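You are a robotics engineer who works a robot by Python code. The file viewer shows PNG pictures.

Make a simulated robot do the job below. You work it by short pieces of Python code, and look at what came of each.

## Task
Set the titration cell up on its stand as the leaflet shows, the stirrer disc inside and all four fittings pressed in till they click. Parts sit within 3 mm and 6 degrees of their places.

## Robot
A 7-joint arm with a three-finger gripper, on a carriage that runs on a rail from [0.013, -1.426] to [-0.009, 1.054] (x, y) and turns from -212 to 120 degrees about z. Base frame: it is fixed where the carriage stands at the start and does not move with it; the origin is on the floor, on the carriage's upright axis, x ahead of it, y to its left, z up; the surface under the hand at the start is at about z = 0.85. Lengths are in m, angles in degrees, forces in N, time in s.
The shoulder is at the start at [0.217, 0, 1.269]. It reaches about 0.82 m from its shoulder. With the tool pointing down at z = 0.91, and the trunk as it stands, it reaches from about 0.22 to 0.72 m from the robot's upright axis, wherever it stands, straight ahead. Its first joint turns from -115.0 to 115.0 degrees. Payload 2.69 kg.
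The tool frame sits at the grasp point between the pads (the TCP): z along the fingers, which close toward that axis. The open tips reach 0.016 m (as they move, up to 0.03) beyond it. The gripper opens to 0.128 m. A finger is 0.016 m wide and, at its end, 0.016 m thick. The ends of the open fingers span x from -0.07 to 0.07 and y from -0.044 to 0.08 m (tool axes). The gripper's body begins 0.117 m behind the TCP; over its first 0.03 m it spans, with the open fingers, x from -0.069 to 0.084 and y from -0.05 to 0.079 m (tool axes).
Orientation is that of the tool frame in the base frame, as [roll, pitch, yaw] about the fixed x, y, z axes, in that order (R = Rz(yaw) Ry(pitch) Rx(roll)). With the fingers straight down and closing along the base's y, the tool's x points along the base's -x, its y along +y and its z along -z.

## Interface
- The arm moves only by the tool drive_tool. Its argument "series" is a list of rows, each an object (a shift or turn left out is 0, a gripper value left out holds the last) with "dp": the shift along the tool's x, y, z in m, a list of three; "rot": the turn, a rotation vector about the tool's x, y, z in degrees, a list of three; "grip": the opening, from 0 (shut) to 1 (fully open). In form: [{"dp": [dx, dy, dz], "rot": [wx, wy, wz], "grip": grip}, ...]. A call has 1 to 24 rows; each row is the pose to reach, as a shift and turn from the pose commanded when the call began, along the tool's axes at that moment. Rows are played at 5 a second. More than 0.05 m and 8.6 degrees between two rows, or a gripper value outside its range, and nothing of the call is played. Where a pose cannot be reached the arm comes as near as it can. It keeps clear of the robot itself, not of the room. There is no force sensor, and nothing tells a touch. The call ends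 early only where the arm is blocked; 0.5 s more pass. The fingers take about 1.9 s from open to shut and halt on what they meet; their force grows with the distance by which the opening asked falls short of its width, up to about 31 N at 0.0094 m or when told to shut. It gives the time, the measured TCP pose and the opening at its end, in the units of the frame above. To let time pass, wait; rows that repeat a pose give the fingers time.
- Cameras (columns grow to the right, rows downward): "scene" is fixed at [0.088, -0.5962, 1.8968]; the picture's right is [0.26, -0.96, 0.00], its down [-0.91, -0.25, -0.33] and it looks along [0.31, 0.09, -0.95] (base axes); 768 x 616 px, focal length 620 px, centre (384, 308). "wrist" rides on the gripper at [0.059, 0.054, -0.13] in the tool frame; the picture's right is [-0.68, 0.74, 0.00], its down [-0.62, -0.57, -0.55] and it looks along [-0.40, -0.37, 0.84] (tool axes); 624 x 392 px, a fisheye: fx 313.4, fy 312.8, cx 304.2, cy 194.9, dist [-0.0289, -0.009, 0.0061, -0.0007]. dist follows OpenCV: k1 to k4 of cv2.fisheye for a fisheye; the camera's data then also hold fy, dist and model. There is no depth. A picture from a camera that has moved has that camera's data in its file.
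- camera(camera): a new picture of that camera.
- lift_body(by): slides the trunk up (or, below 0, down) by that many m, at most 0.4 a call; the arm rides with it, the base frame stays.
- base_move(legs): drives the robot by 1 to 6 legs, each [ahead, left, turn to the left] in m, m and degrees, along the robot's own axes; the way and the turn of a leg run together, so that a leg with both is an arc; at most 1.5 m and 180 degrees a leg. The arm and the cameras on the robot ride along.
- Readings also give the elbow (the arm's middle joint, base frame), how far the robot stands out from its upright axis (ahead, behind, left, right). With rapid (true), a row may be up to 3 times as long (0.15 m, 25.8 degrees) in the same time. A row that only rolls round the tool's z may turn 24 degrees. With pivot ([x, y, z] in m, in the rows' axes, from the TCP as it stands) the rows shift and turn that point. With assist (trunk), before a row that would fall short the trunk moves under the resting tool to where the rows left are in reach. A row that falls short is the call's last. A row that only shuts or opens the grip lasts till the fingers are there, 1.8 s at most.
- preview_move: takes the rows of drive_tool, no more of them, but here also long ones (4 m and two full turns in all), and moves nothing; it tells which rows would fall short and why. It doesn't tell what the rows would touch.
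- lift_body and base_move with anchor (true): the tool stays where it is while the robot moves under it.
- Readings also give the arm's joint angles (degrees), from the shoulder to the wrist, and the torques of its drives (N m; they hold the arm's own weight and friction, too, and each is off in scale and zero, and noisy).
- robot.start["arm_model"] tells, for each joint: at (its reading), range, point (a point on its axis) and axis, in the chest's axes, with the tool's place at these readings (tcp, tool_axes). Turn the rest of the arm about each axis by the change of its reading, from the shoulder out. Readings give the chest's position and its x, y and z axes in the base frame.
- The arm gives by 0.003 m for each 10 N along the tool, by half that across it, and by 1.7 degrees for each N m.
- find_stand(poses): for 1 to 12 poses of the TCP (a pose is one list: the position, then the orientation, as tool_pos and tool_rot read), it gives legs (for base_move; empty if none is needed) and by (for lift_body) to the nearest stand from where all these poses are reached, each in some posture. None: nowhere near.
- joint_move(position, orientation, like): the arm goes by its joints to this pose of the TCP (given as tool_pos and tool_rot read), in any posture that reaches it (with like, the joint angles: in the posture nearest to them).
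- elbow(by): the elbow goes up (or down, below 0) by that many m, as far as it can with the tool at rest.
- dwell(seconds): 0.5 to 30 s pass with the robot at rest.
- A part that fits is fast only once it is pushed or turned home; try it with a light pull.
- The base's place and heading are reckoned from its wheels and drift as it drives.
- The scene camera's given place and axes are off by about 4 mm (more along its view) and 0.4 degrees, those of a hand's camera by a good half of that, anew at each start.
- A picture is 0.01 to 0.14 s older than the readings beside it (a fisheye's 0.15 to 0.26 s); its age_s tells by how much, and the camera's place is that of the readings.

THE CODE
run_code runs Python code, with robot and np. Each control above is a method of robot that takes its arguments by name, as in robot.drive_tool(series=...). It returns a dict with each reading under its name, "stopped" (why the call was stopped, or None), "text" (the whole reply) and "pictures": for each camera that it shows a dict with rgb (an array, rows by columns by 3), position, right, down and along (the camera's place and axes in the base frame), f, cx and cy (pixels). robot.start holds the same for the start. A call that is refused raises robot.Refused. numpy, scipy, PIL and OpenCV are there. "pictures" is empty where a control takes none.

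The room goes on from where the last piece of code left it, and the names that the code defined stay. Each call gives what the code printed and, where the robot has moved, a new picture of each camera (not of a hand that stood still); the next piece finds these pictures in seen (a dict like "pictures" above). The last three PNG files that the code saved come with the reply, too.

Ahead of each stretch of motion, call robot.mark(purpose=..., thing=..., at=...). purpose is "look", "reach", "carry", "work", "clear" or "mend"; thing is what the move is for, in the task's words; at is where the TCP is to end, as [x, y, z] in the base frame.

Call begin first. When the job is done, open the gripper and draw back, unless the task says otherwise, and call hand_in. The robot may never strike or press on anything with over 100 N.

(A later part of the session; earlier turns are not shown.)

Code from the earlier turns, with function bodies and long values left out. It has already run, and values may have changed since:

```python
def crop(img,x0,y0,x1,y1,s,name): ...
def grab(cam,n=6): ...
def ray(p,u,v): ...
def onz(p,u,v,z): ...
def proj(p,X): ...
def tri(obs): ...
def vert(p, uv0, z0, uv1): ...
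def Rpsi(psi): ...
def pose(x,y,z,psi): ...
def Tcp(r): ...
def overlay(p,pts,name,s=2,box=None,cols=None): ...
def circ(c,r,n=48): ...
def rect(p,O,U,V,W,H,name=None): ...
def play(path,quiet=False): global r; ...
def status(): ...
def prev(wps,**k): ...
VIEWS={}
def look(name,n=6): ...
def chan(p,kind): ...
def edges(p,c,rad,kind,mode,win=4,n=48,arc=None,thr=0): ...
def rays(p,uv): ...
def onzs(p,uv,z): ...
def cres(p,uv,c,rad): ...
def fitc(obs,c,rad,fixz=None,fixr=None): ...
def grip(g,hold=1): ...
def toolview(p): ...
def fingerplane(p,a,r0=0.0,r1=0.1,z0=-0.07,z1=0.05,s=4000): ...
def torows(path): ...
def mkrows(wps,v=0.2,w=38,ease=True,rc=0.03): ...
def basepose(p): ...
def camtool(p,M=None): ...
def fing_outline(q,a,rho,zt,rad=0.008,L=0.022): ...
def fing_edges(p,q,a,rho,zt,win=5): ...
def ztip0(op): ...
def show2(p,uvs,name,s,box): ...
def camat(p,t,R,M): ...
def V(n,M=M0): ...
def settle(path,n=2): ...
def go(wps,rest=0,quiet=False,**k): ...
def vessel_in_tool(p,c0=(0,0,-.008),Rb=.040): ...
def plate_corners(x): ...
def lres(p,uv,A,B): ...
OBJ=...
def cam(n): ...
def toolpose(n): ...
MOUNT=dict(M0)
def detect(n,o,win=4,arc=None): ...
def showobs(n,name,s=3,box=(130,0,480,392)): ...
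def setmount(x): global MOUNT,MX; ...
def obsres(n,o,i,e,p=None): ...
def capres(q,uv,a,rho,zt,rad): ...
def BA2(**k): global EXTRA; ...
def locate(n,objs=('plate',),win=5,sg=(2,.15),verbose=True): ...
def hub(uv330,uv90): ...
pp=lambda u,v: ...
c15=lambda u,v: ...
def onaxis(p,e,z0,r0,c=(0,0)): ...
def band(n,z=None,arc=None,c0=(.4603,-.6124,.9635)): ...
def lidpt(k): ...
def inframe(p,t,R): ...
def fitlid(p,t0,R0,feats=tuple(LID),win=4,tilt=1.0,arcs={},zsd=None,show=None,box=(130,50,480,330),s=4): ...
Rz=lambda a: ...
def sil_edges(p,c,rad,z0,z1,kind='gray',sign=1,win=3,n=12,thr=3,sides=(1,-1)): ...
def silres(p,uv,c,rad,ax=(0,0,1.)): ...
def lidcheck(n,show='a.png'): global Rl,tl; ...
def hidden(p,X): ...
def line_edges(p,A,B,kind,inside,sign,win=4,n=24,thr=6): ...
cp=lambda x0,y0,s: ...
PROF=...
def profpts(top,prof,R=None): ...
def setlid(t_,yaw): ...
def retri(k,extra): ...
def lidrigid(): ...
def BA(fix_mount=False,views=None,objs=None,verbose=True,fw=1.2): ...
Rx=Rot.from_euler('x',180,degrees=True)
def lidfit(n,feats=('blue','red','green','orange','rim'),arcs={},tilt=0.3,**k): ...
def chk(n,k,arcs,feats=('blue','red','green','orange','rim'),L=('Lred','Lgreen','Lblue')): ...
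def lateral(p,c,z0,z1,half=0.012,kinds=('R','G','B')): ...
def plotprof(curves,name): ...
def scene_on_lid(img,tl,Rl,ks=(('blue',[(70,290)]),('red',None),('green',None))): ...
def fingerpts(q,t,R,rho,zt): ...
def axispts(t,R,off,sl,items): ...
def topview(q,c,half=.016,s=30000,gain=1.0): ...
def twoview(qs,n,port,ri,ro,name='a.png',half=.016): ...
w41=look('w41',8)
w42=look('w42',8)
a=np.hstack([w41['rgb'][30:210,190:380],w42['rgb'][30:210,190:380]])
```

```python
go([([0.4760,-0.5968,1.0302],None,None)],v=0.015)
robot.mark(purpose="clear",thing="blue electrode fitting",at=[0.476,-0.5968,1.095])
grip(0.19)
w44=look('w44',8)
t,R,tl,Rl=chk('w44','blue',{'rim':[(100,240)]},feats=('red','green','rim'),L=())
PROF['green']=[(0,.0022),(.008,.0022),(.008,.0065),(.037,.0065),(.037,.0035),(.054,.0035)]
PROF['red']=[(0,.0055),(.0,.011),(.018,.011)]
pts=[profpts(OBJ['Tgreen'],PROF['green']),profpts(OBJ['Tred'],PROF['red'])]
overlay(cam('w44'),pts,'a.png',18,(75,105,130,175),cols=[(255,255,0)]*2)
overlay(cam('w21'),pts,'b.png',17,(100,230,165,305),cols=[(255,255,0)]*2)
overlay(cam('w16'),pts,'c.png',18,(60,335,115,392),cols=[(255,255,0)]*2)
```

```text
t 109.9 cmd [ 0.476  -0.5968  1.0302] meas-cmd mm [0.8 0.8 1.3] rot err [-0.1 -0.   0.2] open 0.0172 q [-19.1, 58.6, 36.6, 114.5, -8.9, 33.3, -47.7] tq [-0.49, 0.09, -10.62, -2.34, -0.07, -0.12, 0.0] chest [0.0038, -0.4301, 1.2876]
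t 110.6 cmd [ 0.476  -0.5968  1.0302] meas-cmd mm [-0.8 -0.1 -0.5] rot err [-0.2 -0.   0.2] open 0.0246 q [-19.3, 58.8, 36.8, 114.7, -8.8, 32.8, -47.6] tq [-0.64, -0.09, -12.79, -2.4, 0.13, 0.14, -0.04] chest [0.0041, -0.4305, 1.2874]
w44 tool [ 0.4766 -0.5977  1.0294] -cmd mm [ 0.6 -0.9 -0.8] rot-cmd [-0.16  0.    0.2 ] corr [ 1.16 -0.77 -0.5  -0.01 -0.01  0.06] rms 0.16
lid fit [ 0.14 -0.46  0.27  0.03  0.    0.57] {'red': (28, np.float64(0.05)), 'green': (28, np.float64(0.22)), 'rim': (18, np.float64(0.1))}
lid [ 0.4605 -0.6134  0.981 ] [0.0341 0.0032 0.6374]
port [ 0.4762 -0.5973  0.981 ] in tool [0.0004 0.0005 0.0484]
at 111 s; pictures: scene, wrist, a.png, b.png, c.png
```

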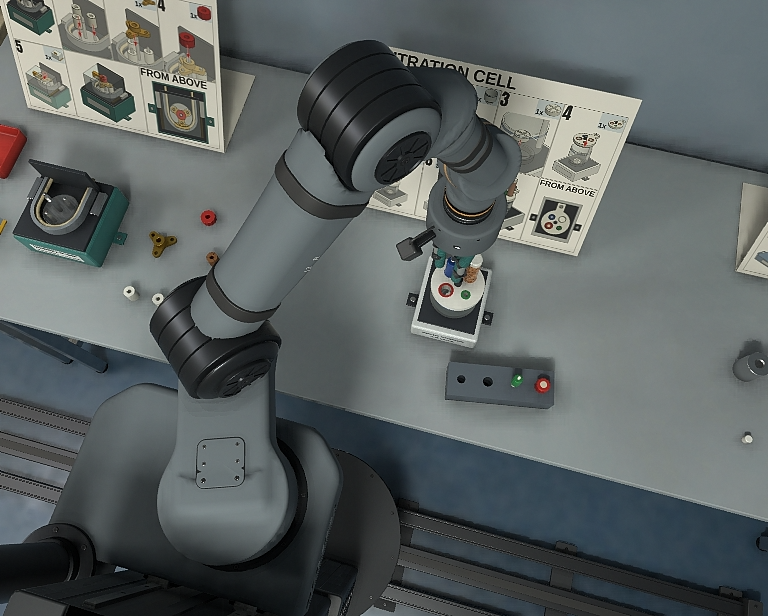

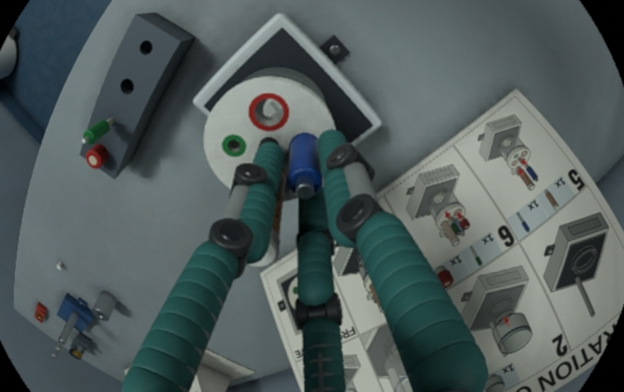

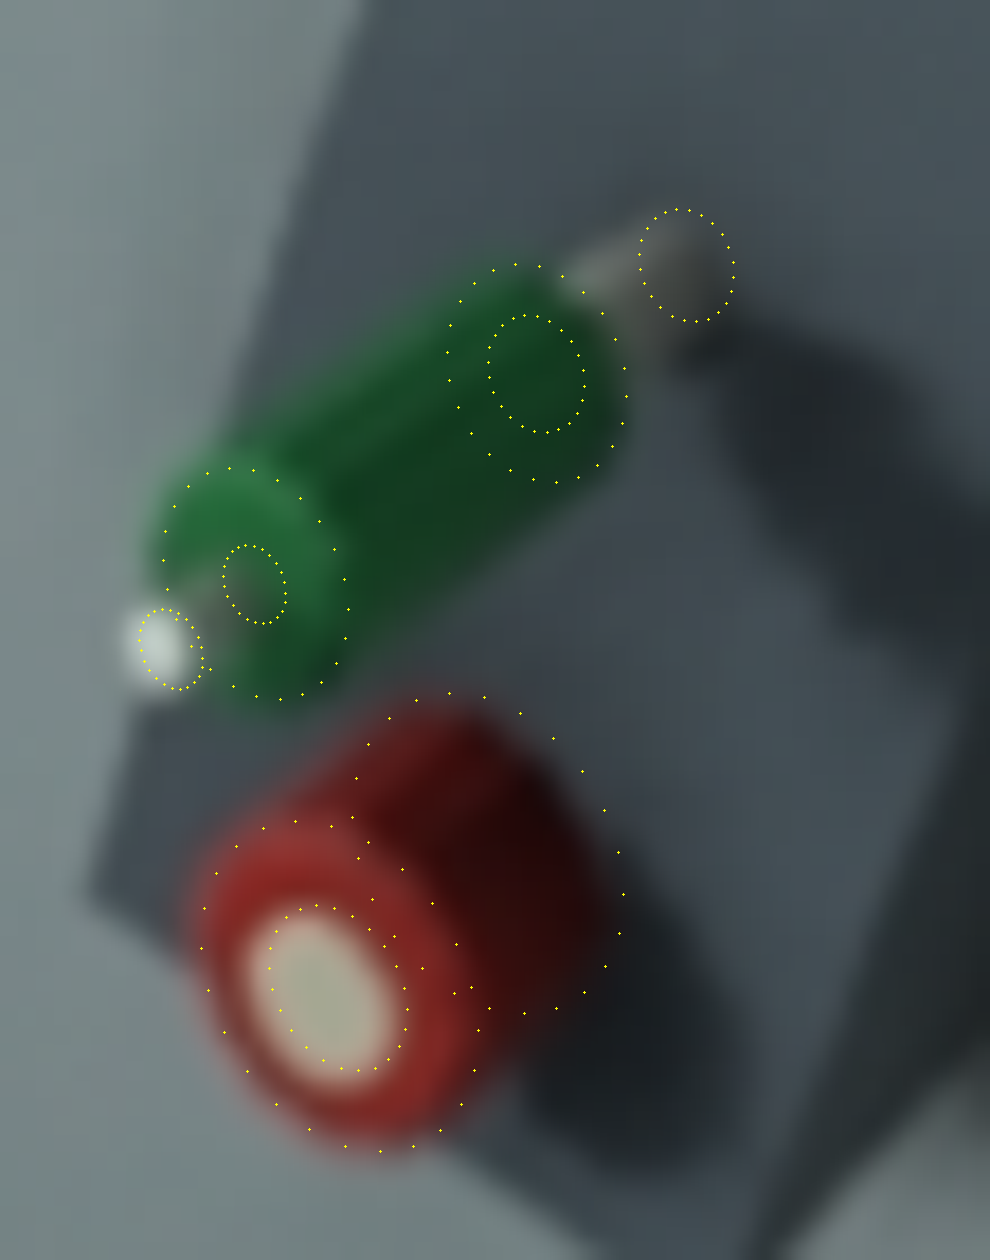

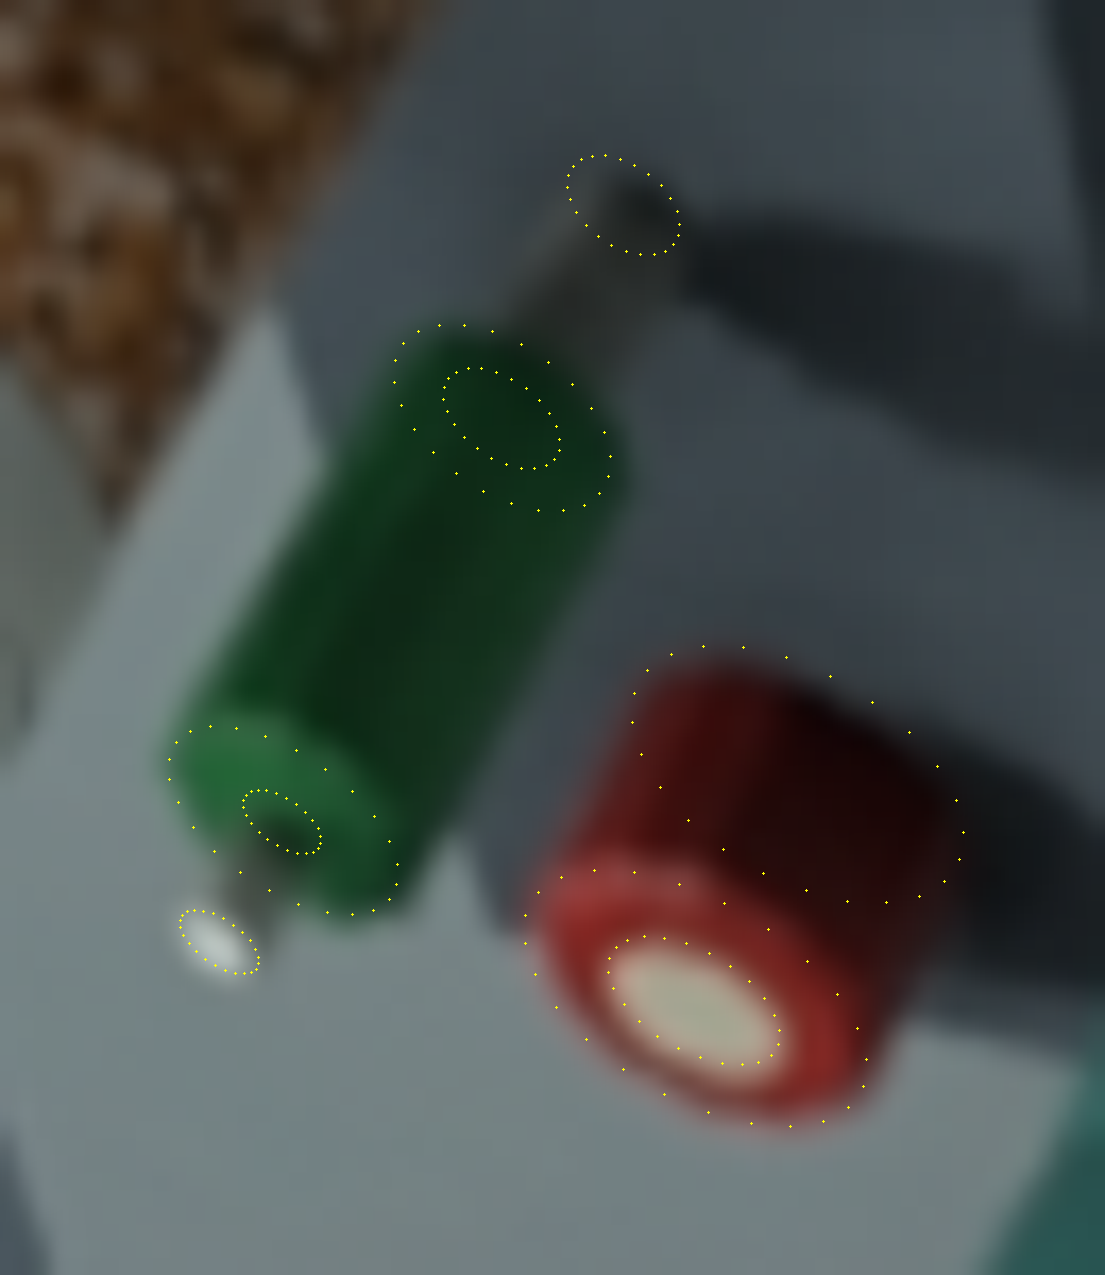

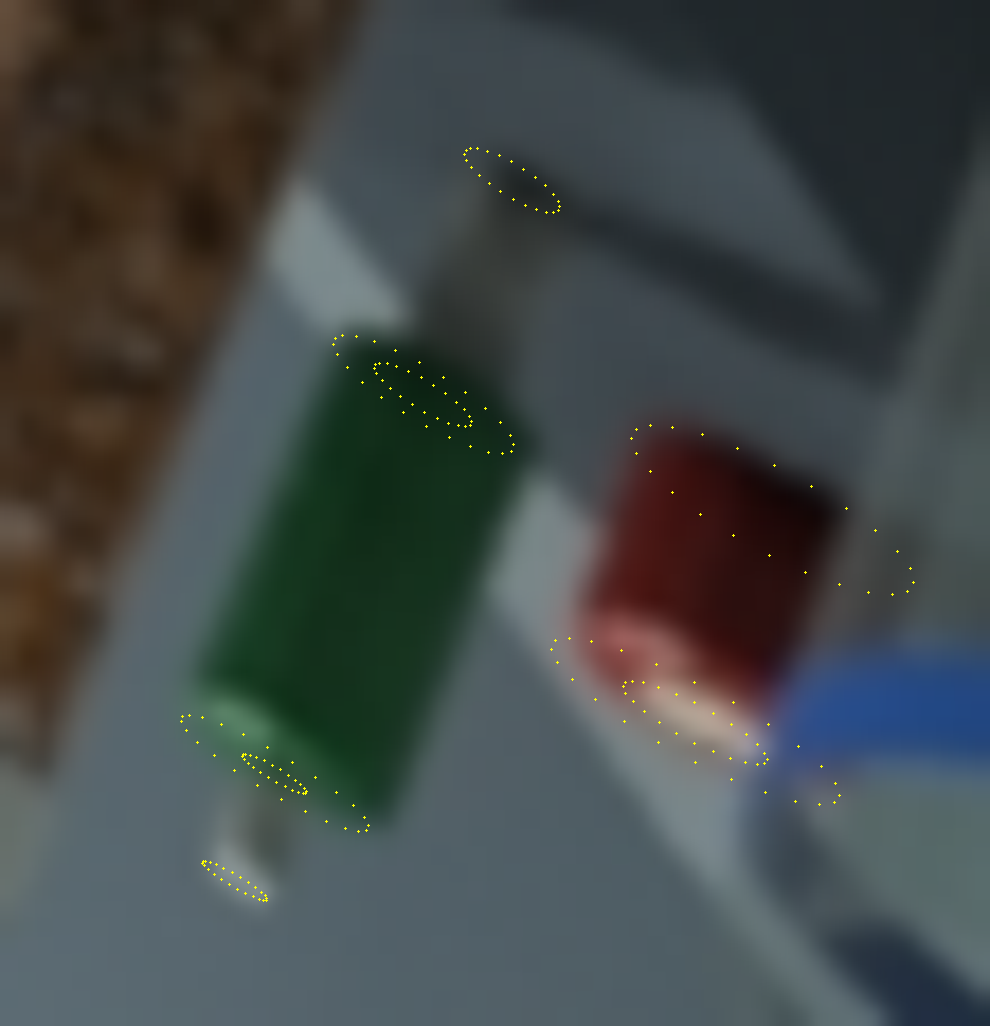

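```python
go([([0.4760,-0.5970,1.097],None,None)],v=0.1,quiet=True)
robot.mark(purpose="reach",thing="green burette tip fitting",at=[0.3439,-0.7434,0.957])
go([([0.42,-0.655,1.10],-5,None),([0.352,-0.735,1.045],-13,None),([0.3442,-0.7434,1.005],-13,None),([0.3442,-0.7434,0.9575],-13,None,0.06)],v=0.14,rc=0.012,rest=2)
w45=look('w45',8)
LC=np.array([.4604,-.6131,.9807]); setlid(LC,0.4)
OCC=[(.4604,-.613,.045,.92,.982),(.4763,-.629,.013,.98,1.055),(.4763,-.597,.011,.98,1.035)]
t,R=locate('w45',('plate','Lred','Lgreen'))
print(R.inv().apply(OBJ['Tgreen']-t))
PROF['green']=[(0,.0022),(.008,.0022),(.008,.0067),(.037,.0067),(.037,.0035),(.054,.0035)]
overlay(cam('w45'),[profpts(OBJ['Tgreen'],PROF['green'])],'a.png',12,(260,115,350,205),cols=[(255,255,0)])
```

```text
t 115.6 cmd [ 0.3442 -0.7434  0.9575] meas-cmd mm [ 0.7 -1.  -0.7] rot err [ 0.19 -0.04  0.2 ] open 0.0246 q [-5.0, 74.4, 50.5, 111.1, -5.3, 21.4, -61.9] tq [-1.26, 0.33, -13.81, -2.0, 0.12, 0.01, -0.1] chest [0.0036, -0.4311, 1.2912]
w45 tool [ 0.3437 -0.7436  0.9571] -cmd mm [-0.5 -0.2 -0.4] rot-cmd [-0.54 -0.05  0.07] corr [-0.84  0.29  0.41 -0.64 -0.02 -0.02] rms 0.5
[-0.0001  0.0004  0.01  ]
at 116 s; pictures: scene, wrist, a.png
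```

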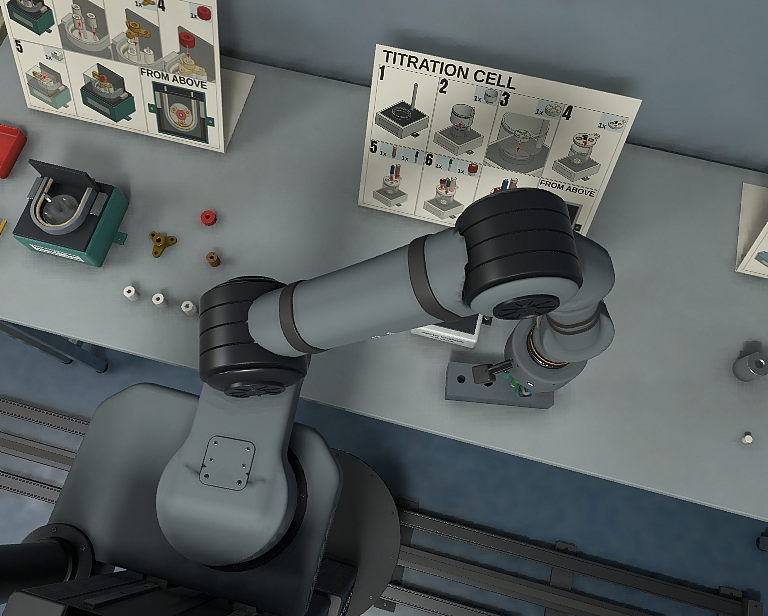

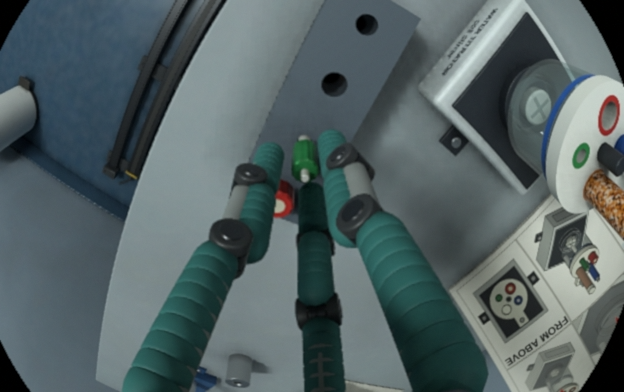

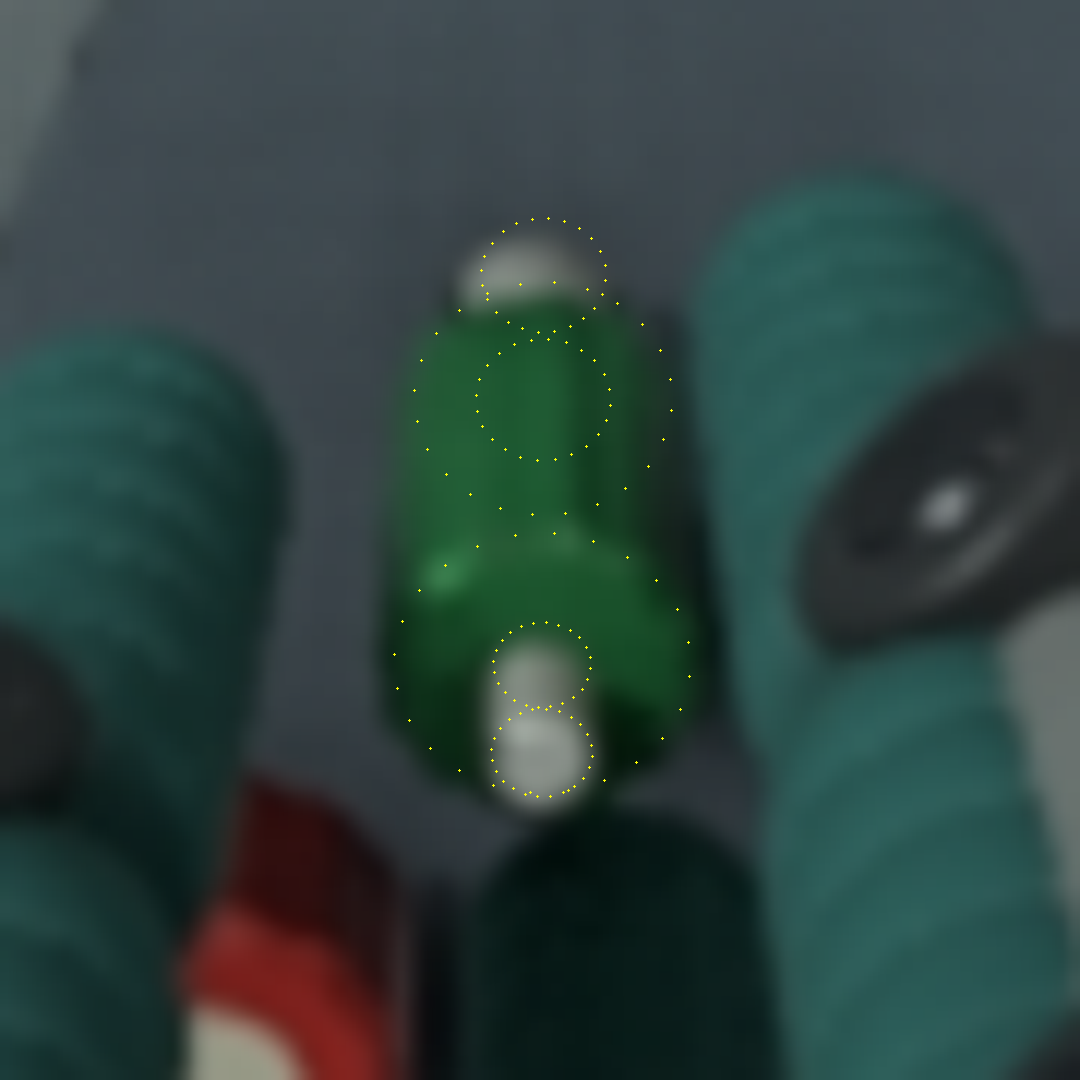

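```python
grip(0.02)
w46=look('w46',8)
t,R=locate('w46',('plate','Lred','Lgreen'))
PROF['green']=[(0,.0022),(.008,.0022),(.008,.007),(.037,.007),(.037,.0035),(.054,.0035)]
overlay(camtool(w46,MOUNT),[profpts([0,0,.0085],PROF['green'],Rx)],'a.png',12,(260,115,350,205),cols=[(255,255,0)])
```

```text
t 116.6 cmd [ 0.3442 -0.7434  0.9575] meas-cmd mm [ 0.7 -0.8 -0.7] rot err [ 0.19 -0.04  0.2 ] open 0.0146 q [-5.0, 74.4, 50.5, 111.1, -5.3, 21.4, -61.9] tq [-0.41, -0.25, -13.7, -1.83, -0.03, 0.09, -0.08] chest [0.0036, -0.431, 1.2912]
w46 tool [ 0.3437 -0.7436  0.957 ] -cmd mm [-0.5 -0.2 -0.5] rot-cmd [-0.55 -0.05  0.04] corr [-0.81  0.15  0.39 -0.64 -0.02 -0.05] rms 0.51
at 117 s; pictures: scene, wrist, a.png
```

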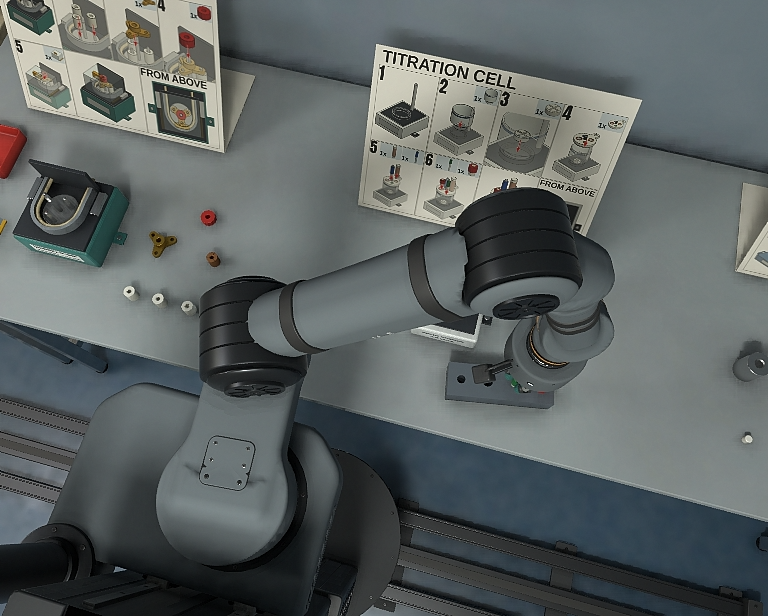

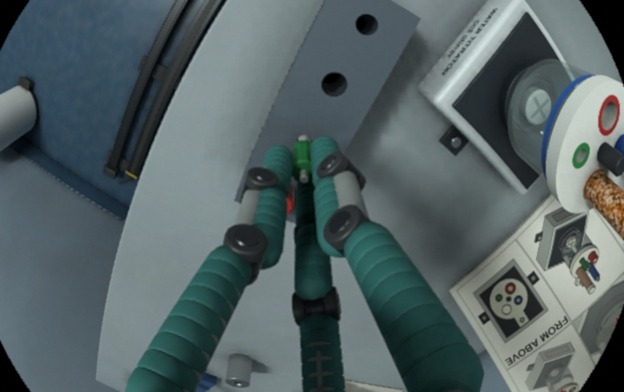

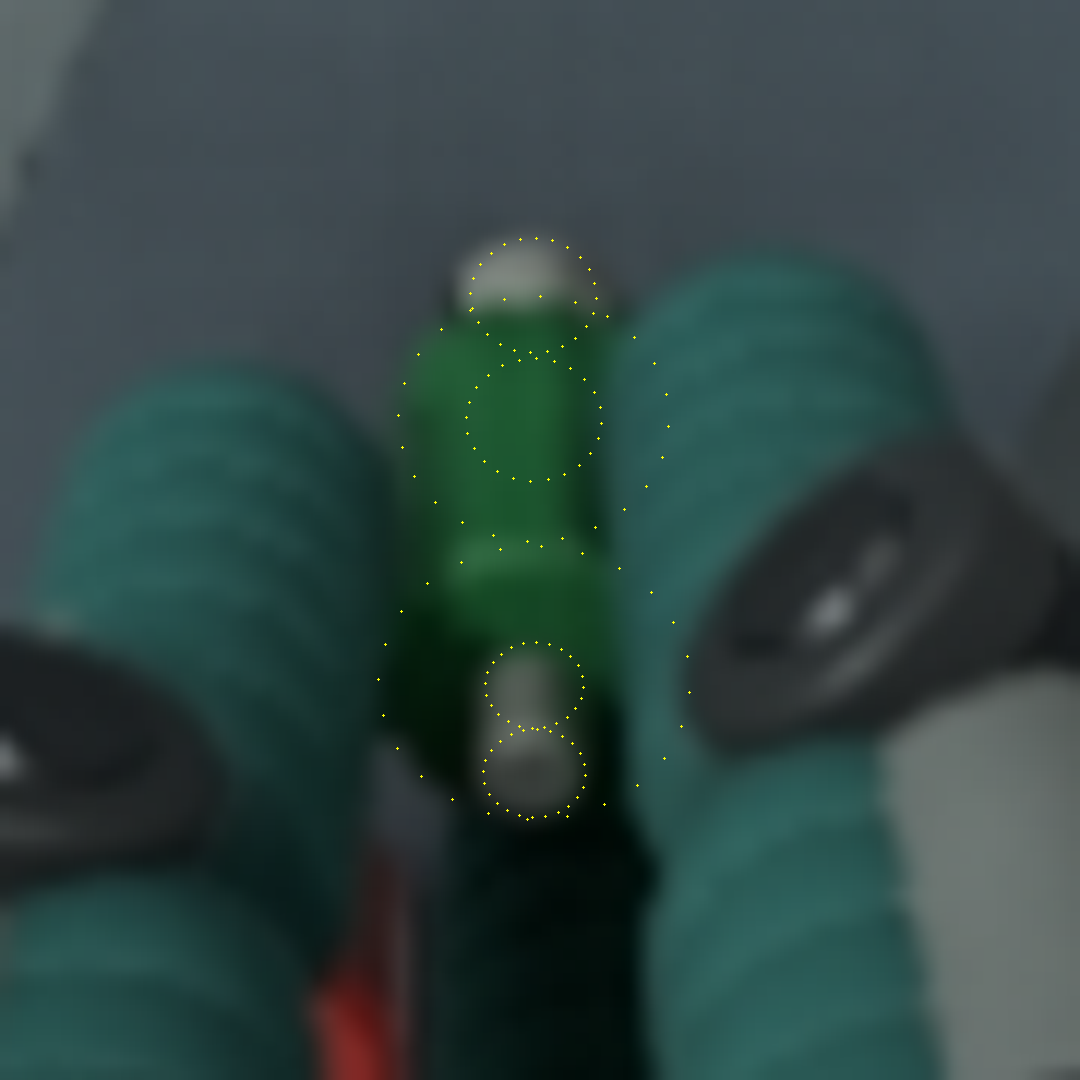

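```python
robot.mark(purpose="carry",thing="green burette tip fitting",at=[0.4446,-0.6291,1.026])
go([([0.3442,-0.7434,1.012],None,None,0.05),([0.352,-0.735,1.085],None,None),([0.41,-0.668,1.115],None,None),([0.4440,-0.6290,1.113],None,None),([0.4440,-0.6290,1.092],None,None,0.05)],v=0.14,rc=0.012,rest=2)
w47=look('w47',10); sc7=grab('scene',14)
t,R,tl,Rl=chk('w47','green',{'rim':[(100,215)],'green':[(30,210)]},feats=('red','green','rim'),L=('Lred',))
port=tl+Rl.apply(lidpt('green'))
qs=scene_on_lid(sc7['rgb'],tl,Rl,ks=(('red',None),('green',[(80,280)])))
twoview(qs,'w47',port,.004,.0077,half=.02)
overlay(camtool(w47,MOUNT),[circ([0,0,.0445],.007,40),circ([0,0,.098],.0035,30)],'b.png',9,(265,50,395,195))
crop(sc7['rgb'],435,245,495,315,15,'c.png')
```

```text
t 120.7 cmd [ 0.444 -0.629  1.092] meas-cmd mm [0.3 0.7 0.4] rot err [ 0.19 -0.04  0.2 ] open 0.0146 q [-15.9, 62.6, 26.5, 114.6, -11.6, 45.3, -45.6] tq [-0.65, -0.27, -12.17, -3.96, -0.02, 0.18, 0.01] chest [0.0035, -0.4311, 1.2912]
w47 tool [ 0.4439 -0.6286  1.0935] -cmd mm [-0.1  0.4  1.5] rot-cmd [-0.03 -0.02  0.14] corr [ 0.01  0.33  1.04 -0.1  -0.01  0.  ] rms 0.18
lid fit [-0.53  0.61  3.38 -0.01  0.    1.07] {'red': (28, np.float64(0.2)), 'green': (14, np.float64(0.1)), 'rim': (24, np.float64(1.05))}
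lid [ 0.4599 -0.6125  0.9841] [-0.0094  0.0022  1.142 ]
port [ 0.4443 -0.6287  0.9841] in tool [-0.0003  0.0001  0.1094]
at 121 s; pictures: scene, wrist, a.png, b.png, c.png
```

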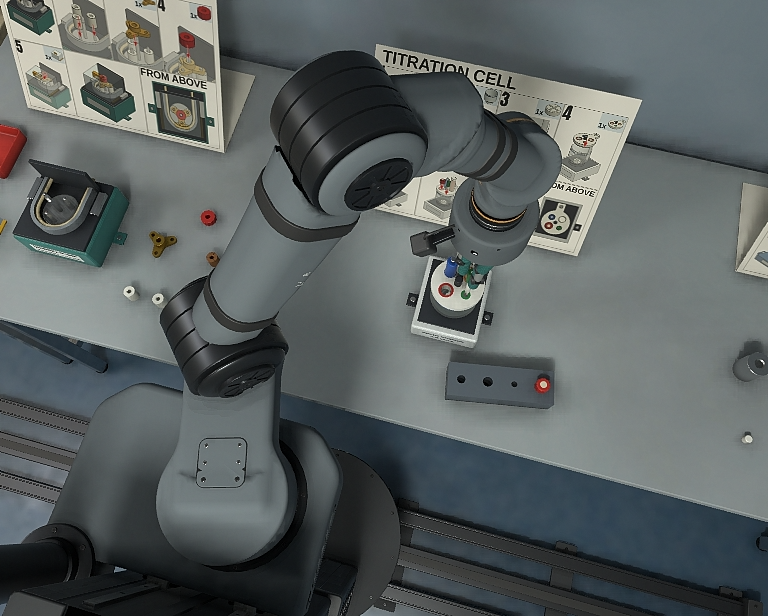

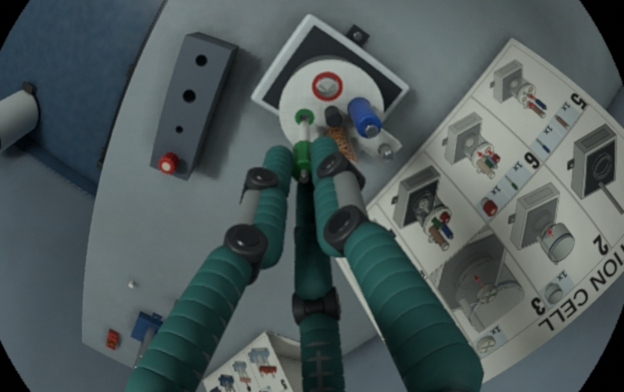

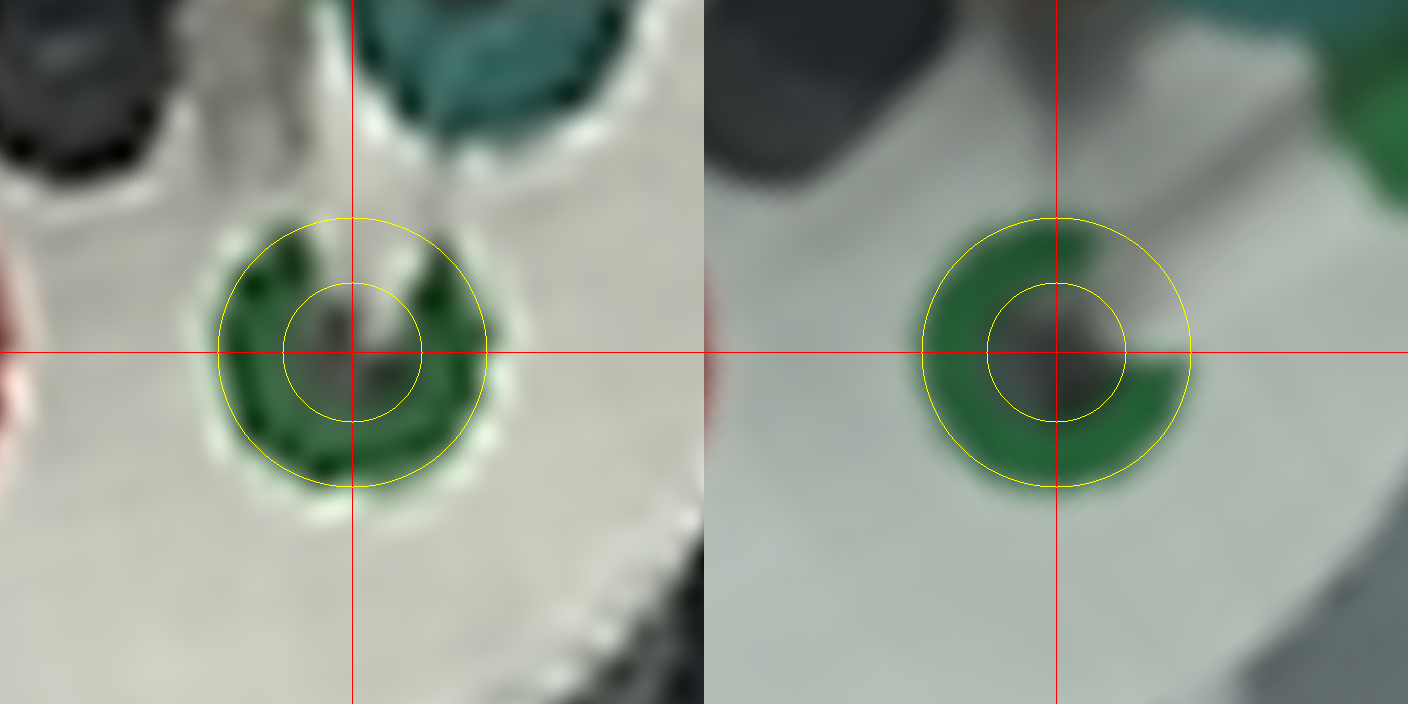

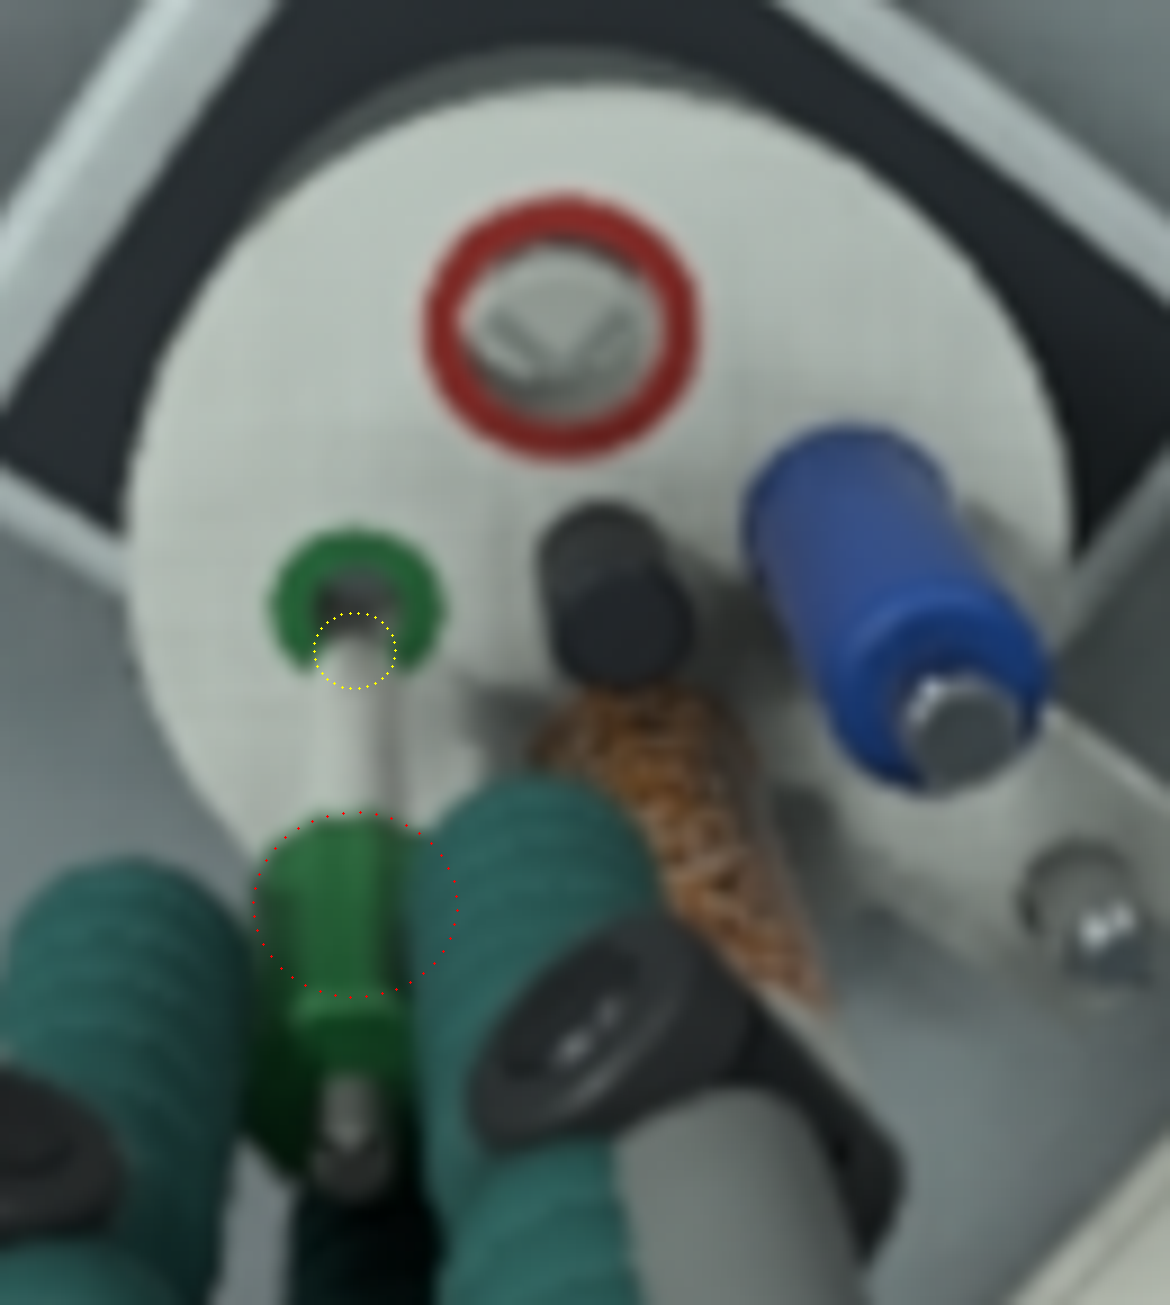

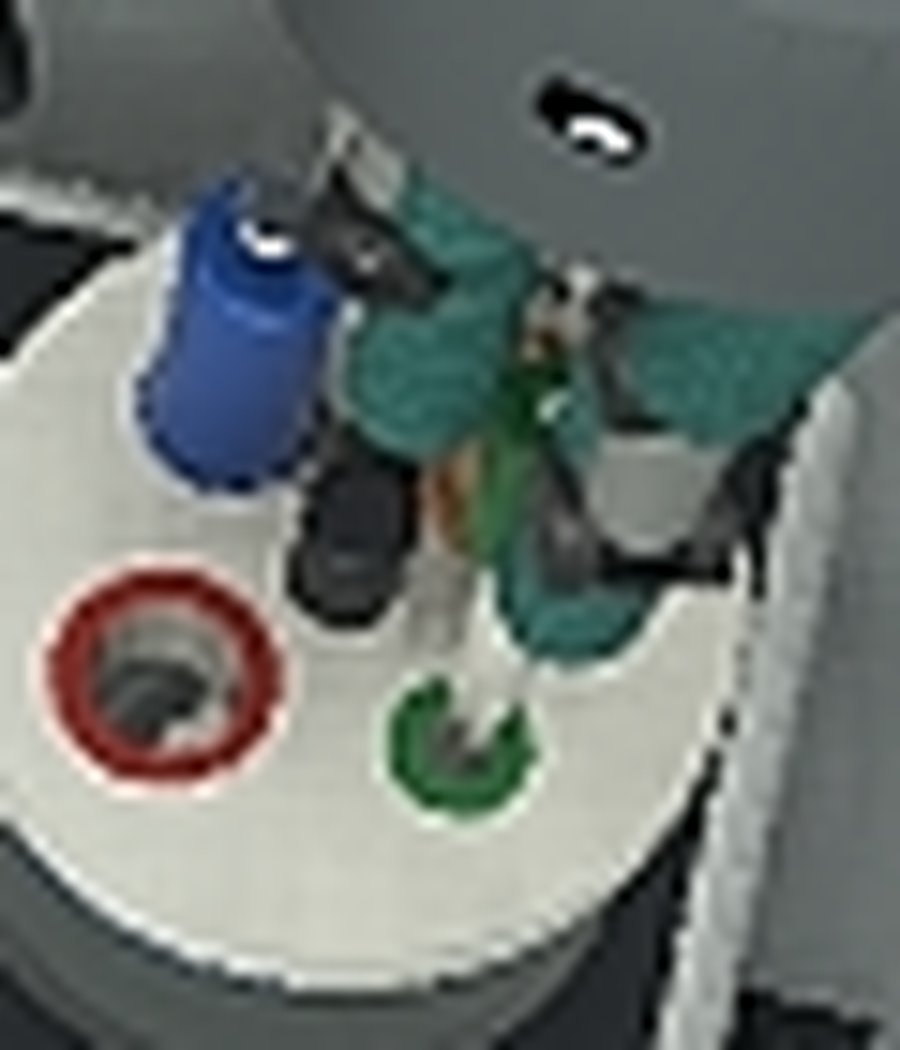

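```python
go([([0.4443,-0.6286,1.080],None,None)],v=0.025,rest=2)
w48=look('w48',10); sc8=grab('scene',14)
t,R,tl,Rl=chk('w48','green',{'rim':[(170,225),(70,100)],'green':[(30,210)]},feats=('red','green','rim'),L=('Lred',))
port=tl+Rl.apply(lidpt('green'))
qs=scene_on_lid(sc8['rgb'],tl,Rl,ks=(('red',None),('green',[(80,280)])))
twoview(qs,'w48',port,.004,.0077,half=.013)
```

```text
t 122.2 cmd [ 0.4443 -0.6286  1.08  ] meas-cmd mm [-0.1  1.5 -0.2] rot err [ 0.19 -0.04  0.2 ] open 0.0146 q [-16.4, 63.0, 28.5, 115.1, -10.8, 42.3, -44.7] tq [-0.07, -0.23, -11.87, -3.67, 0.0, 0.08, -0.02] chest [0.0036, -0.431, 1.2912]
w48 tool [ 0.4447 -0.6279  1.0801] -cmd mm [0.4 0.7 0.1] rot-cmd [-0.02  0.04  0.12] corr [ 0.47 -0.04  0.18 -0.13  0.02  0.01] rms 0.16
lid fit [-0.3   0.45  2.18 -0.    0.02  1.02] {'red': (28, np.float64(0.1)), 'green': (14, np.float64(0.19)), 'rim': (19, np.float64(0.1))}
lid [ 0.4601 -0.6126  0.9829] [-0.0002  0.0163  1.0879]
port [ 0.4445 -0.6289  0.9829] in tool [-0.0001 -0.0009  0.0972]
at 122 s; pictures: scene, wrist, a.png
```

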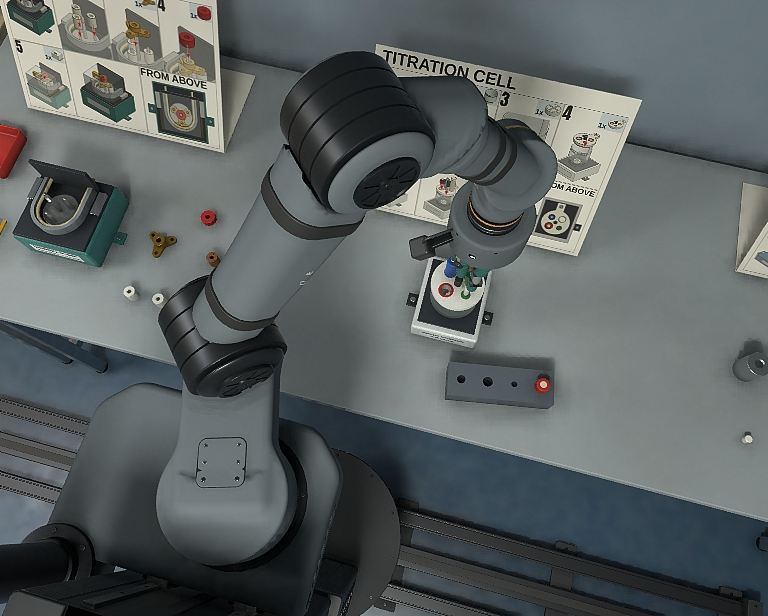

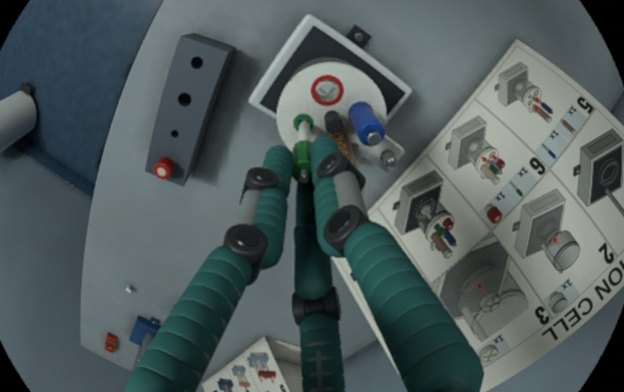

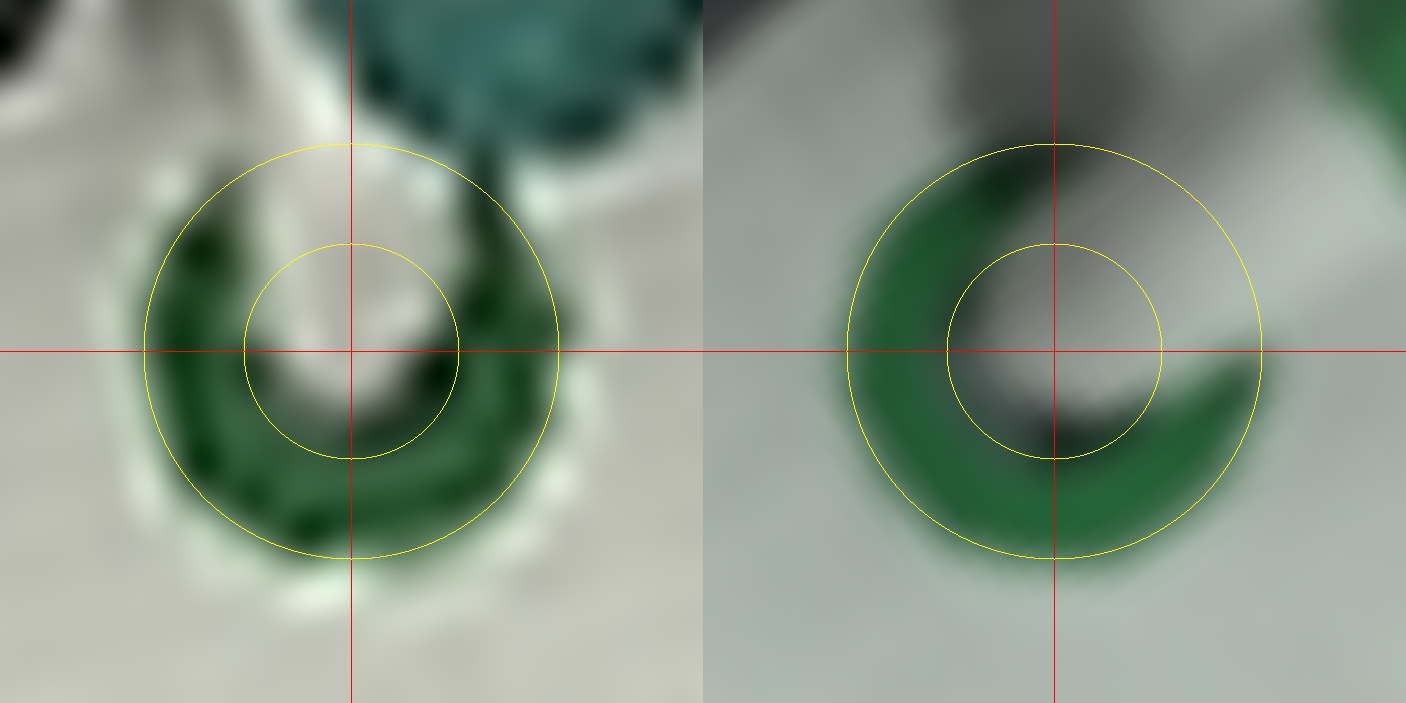

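```python
robot.mark(purpose='carry',thing='green tip',at=[0.4438,-0.629,1.0255])
go([((0.4438,-0.6290,1.0775),None,None,0.02),((0.4438,-0.6290,1.0705),None,None,0.02)],rest=2)
look('w49',6); qs=grab('scene',8)
t,R,tl,Rl=chk('w49','green',{'rim':[(170,225),(70,100)],'green':[(30,210)]},feats=('red','green','rim'),L=('Lred',))
print(t,R.as_euler('xyz',degrees=True),tl)
twoview(qs,'w49',np.array([0.4445,-0.629,0.9807]),0.004,0.008)
crop(VIEWS['w49']['rgb'],180,40,440,300,4,'b.png')
```

```text
t 123.7 cmd [ 0.4438 -0.629   1.0705] meas-cmd mm [-0.5  0.4 -0.8] rot err [0.22 0.05 0.2 ] open 0.0146 q [-16.6, 63.4, 30.1, 115.5, -10.2, 40.1, -44.3] tq [-0.64, 0.0, -12.03, -3.24, 0.01, 0.02, -0.01] chest [0.0036, -0.431, 1.2912]
w49 tool [ 0.4441 -0.6286  1.0704] -cmd mm [ 0.3  0.4 -0.1] rot-cmd [-0.05  0.02  0.16] corr [ 0.33  0.4   0.51 -0.15 -0.02  0.05] rms 0.2
lid fit [-0.32  0.43  2.07 -0.    0.02  0.95] {'red': (28, np.float64(0.1)), 'green': (14, np.float64(0.11)), 'rim': (19, np.float64(0.21))}
lid [ 0.4601 -0.6127  0.9828] [-0.0026  0.0239  1.0176]
port [ 0.4445 -0.6289  0.9828] in tool [-0.0004 -0.0001  0.0876]
[ 0.4441 -0.6286  1.0704] [-179.947    -0.0084  167.1608] [ 0.4601 -0.6127  0.9828]
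at 124 s; pictures: scene, wrist, a.png, b.png
```

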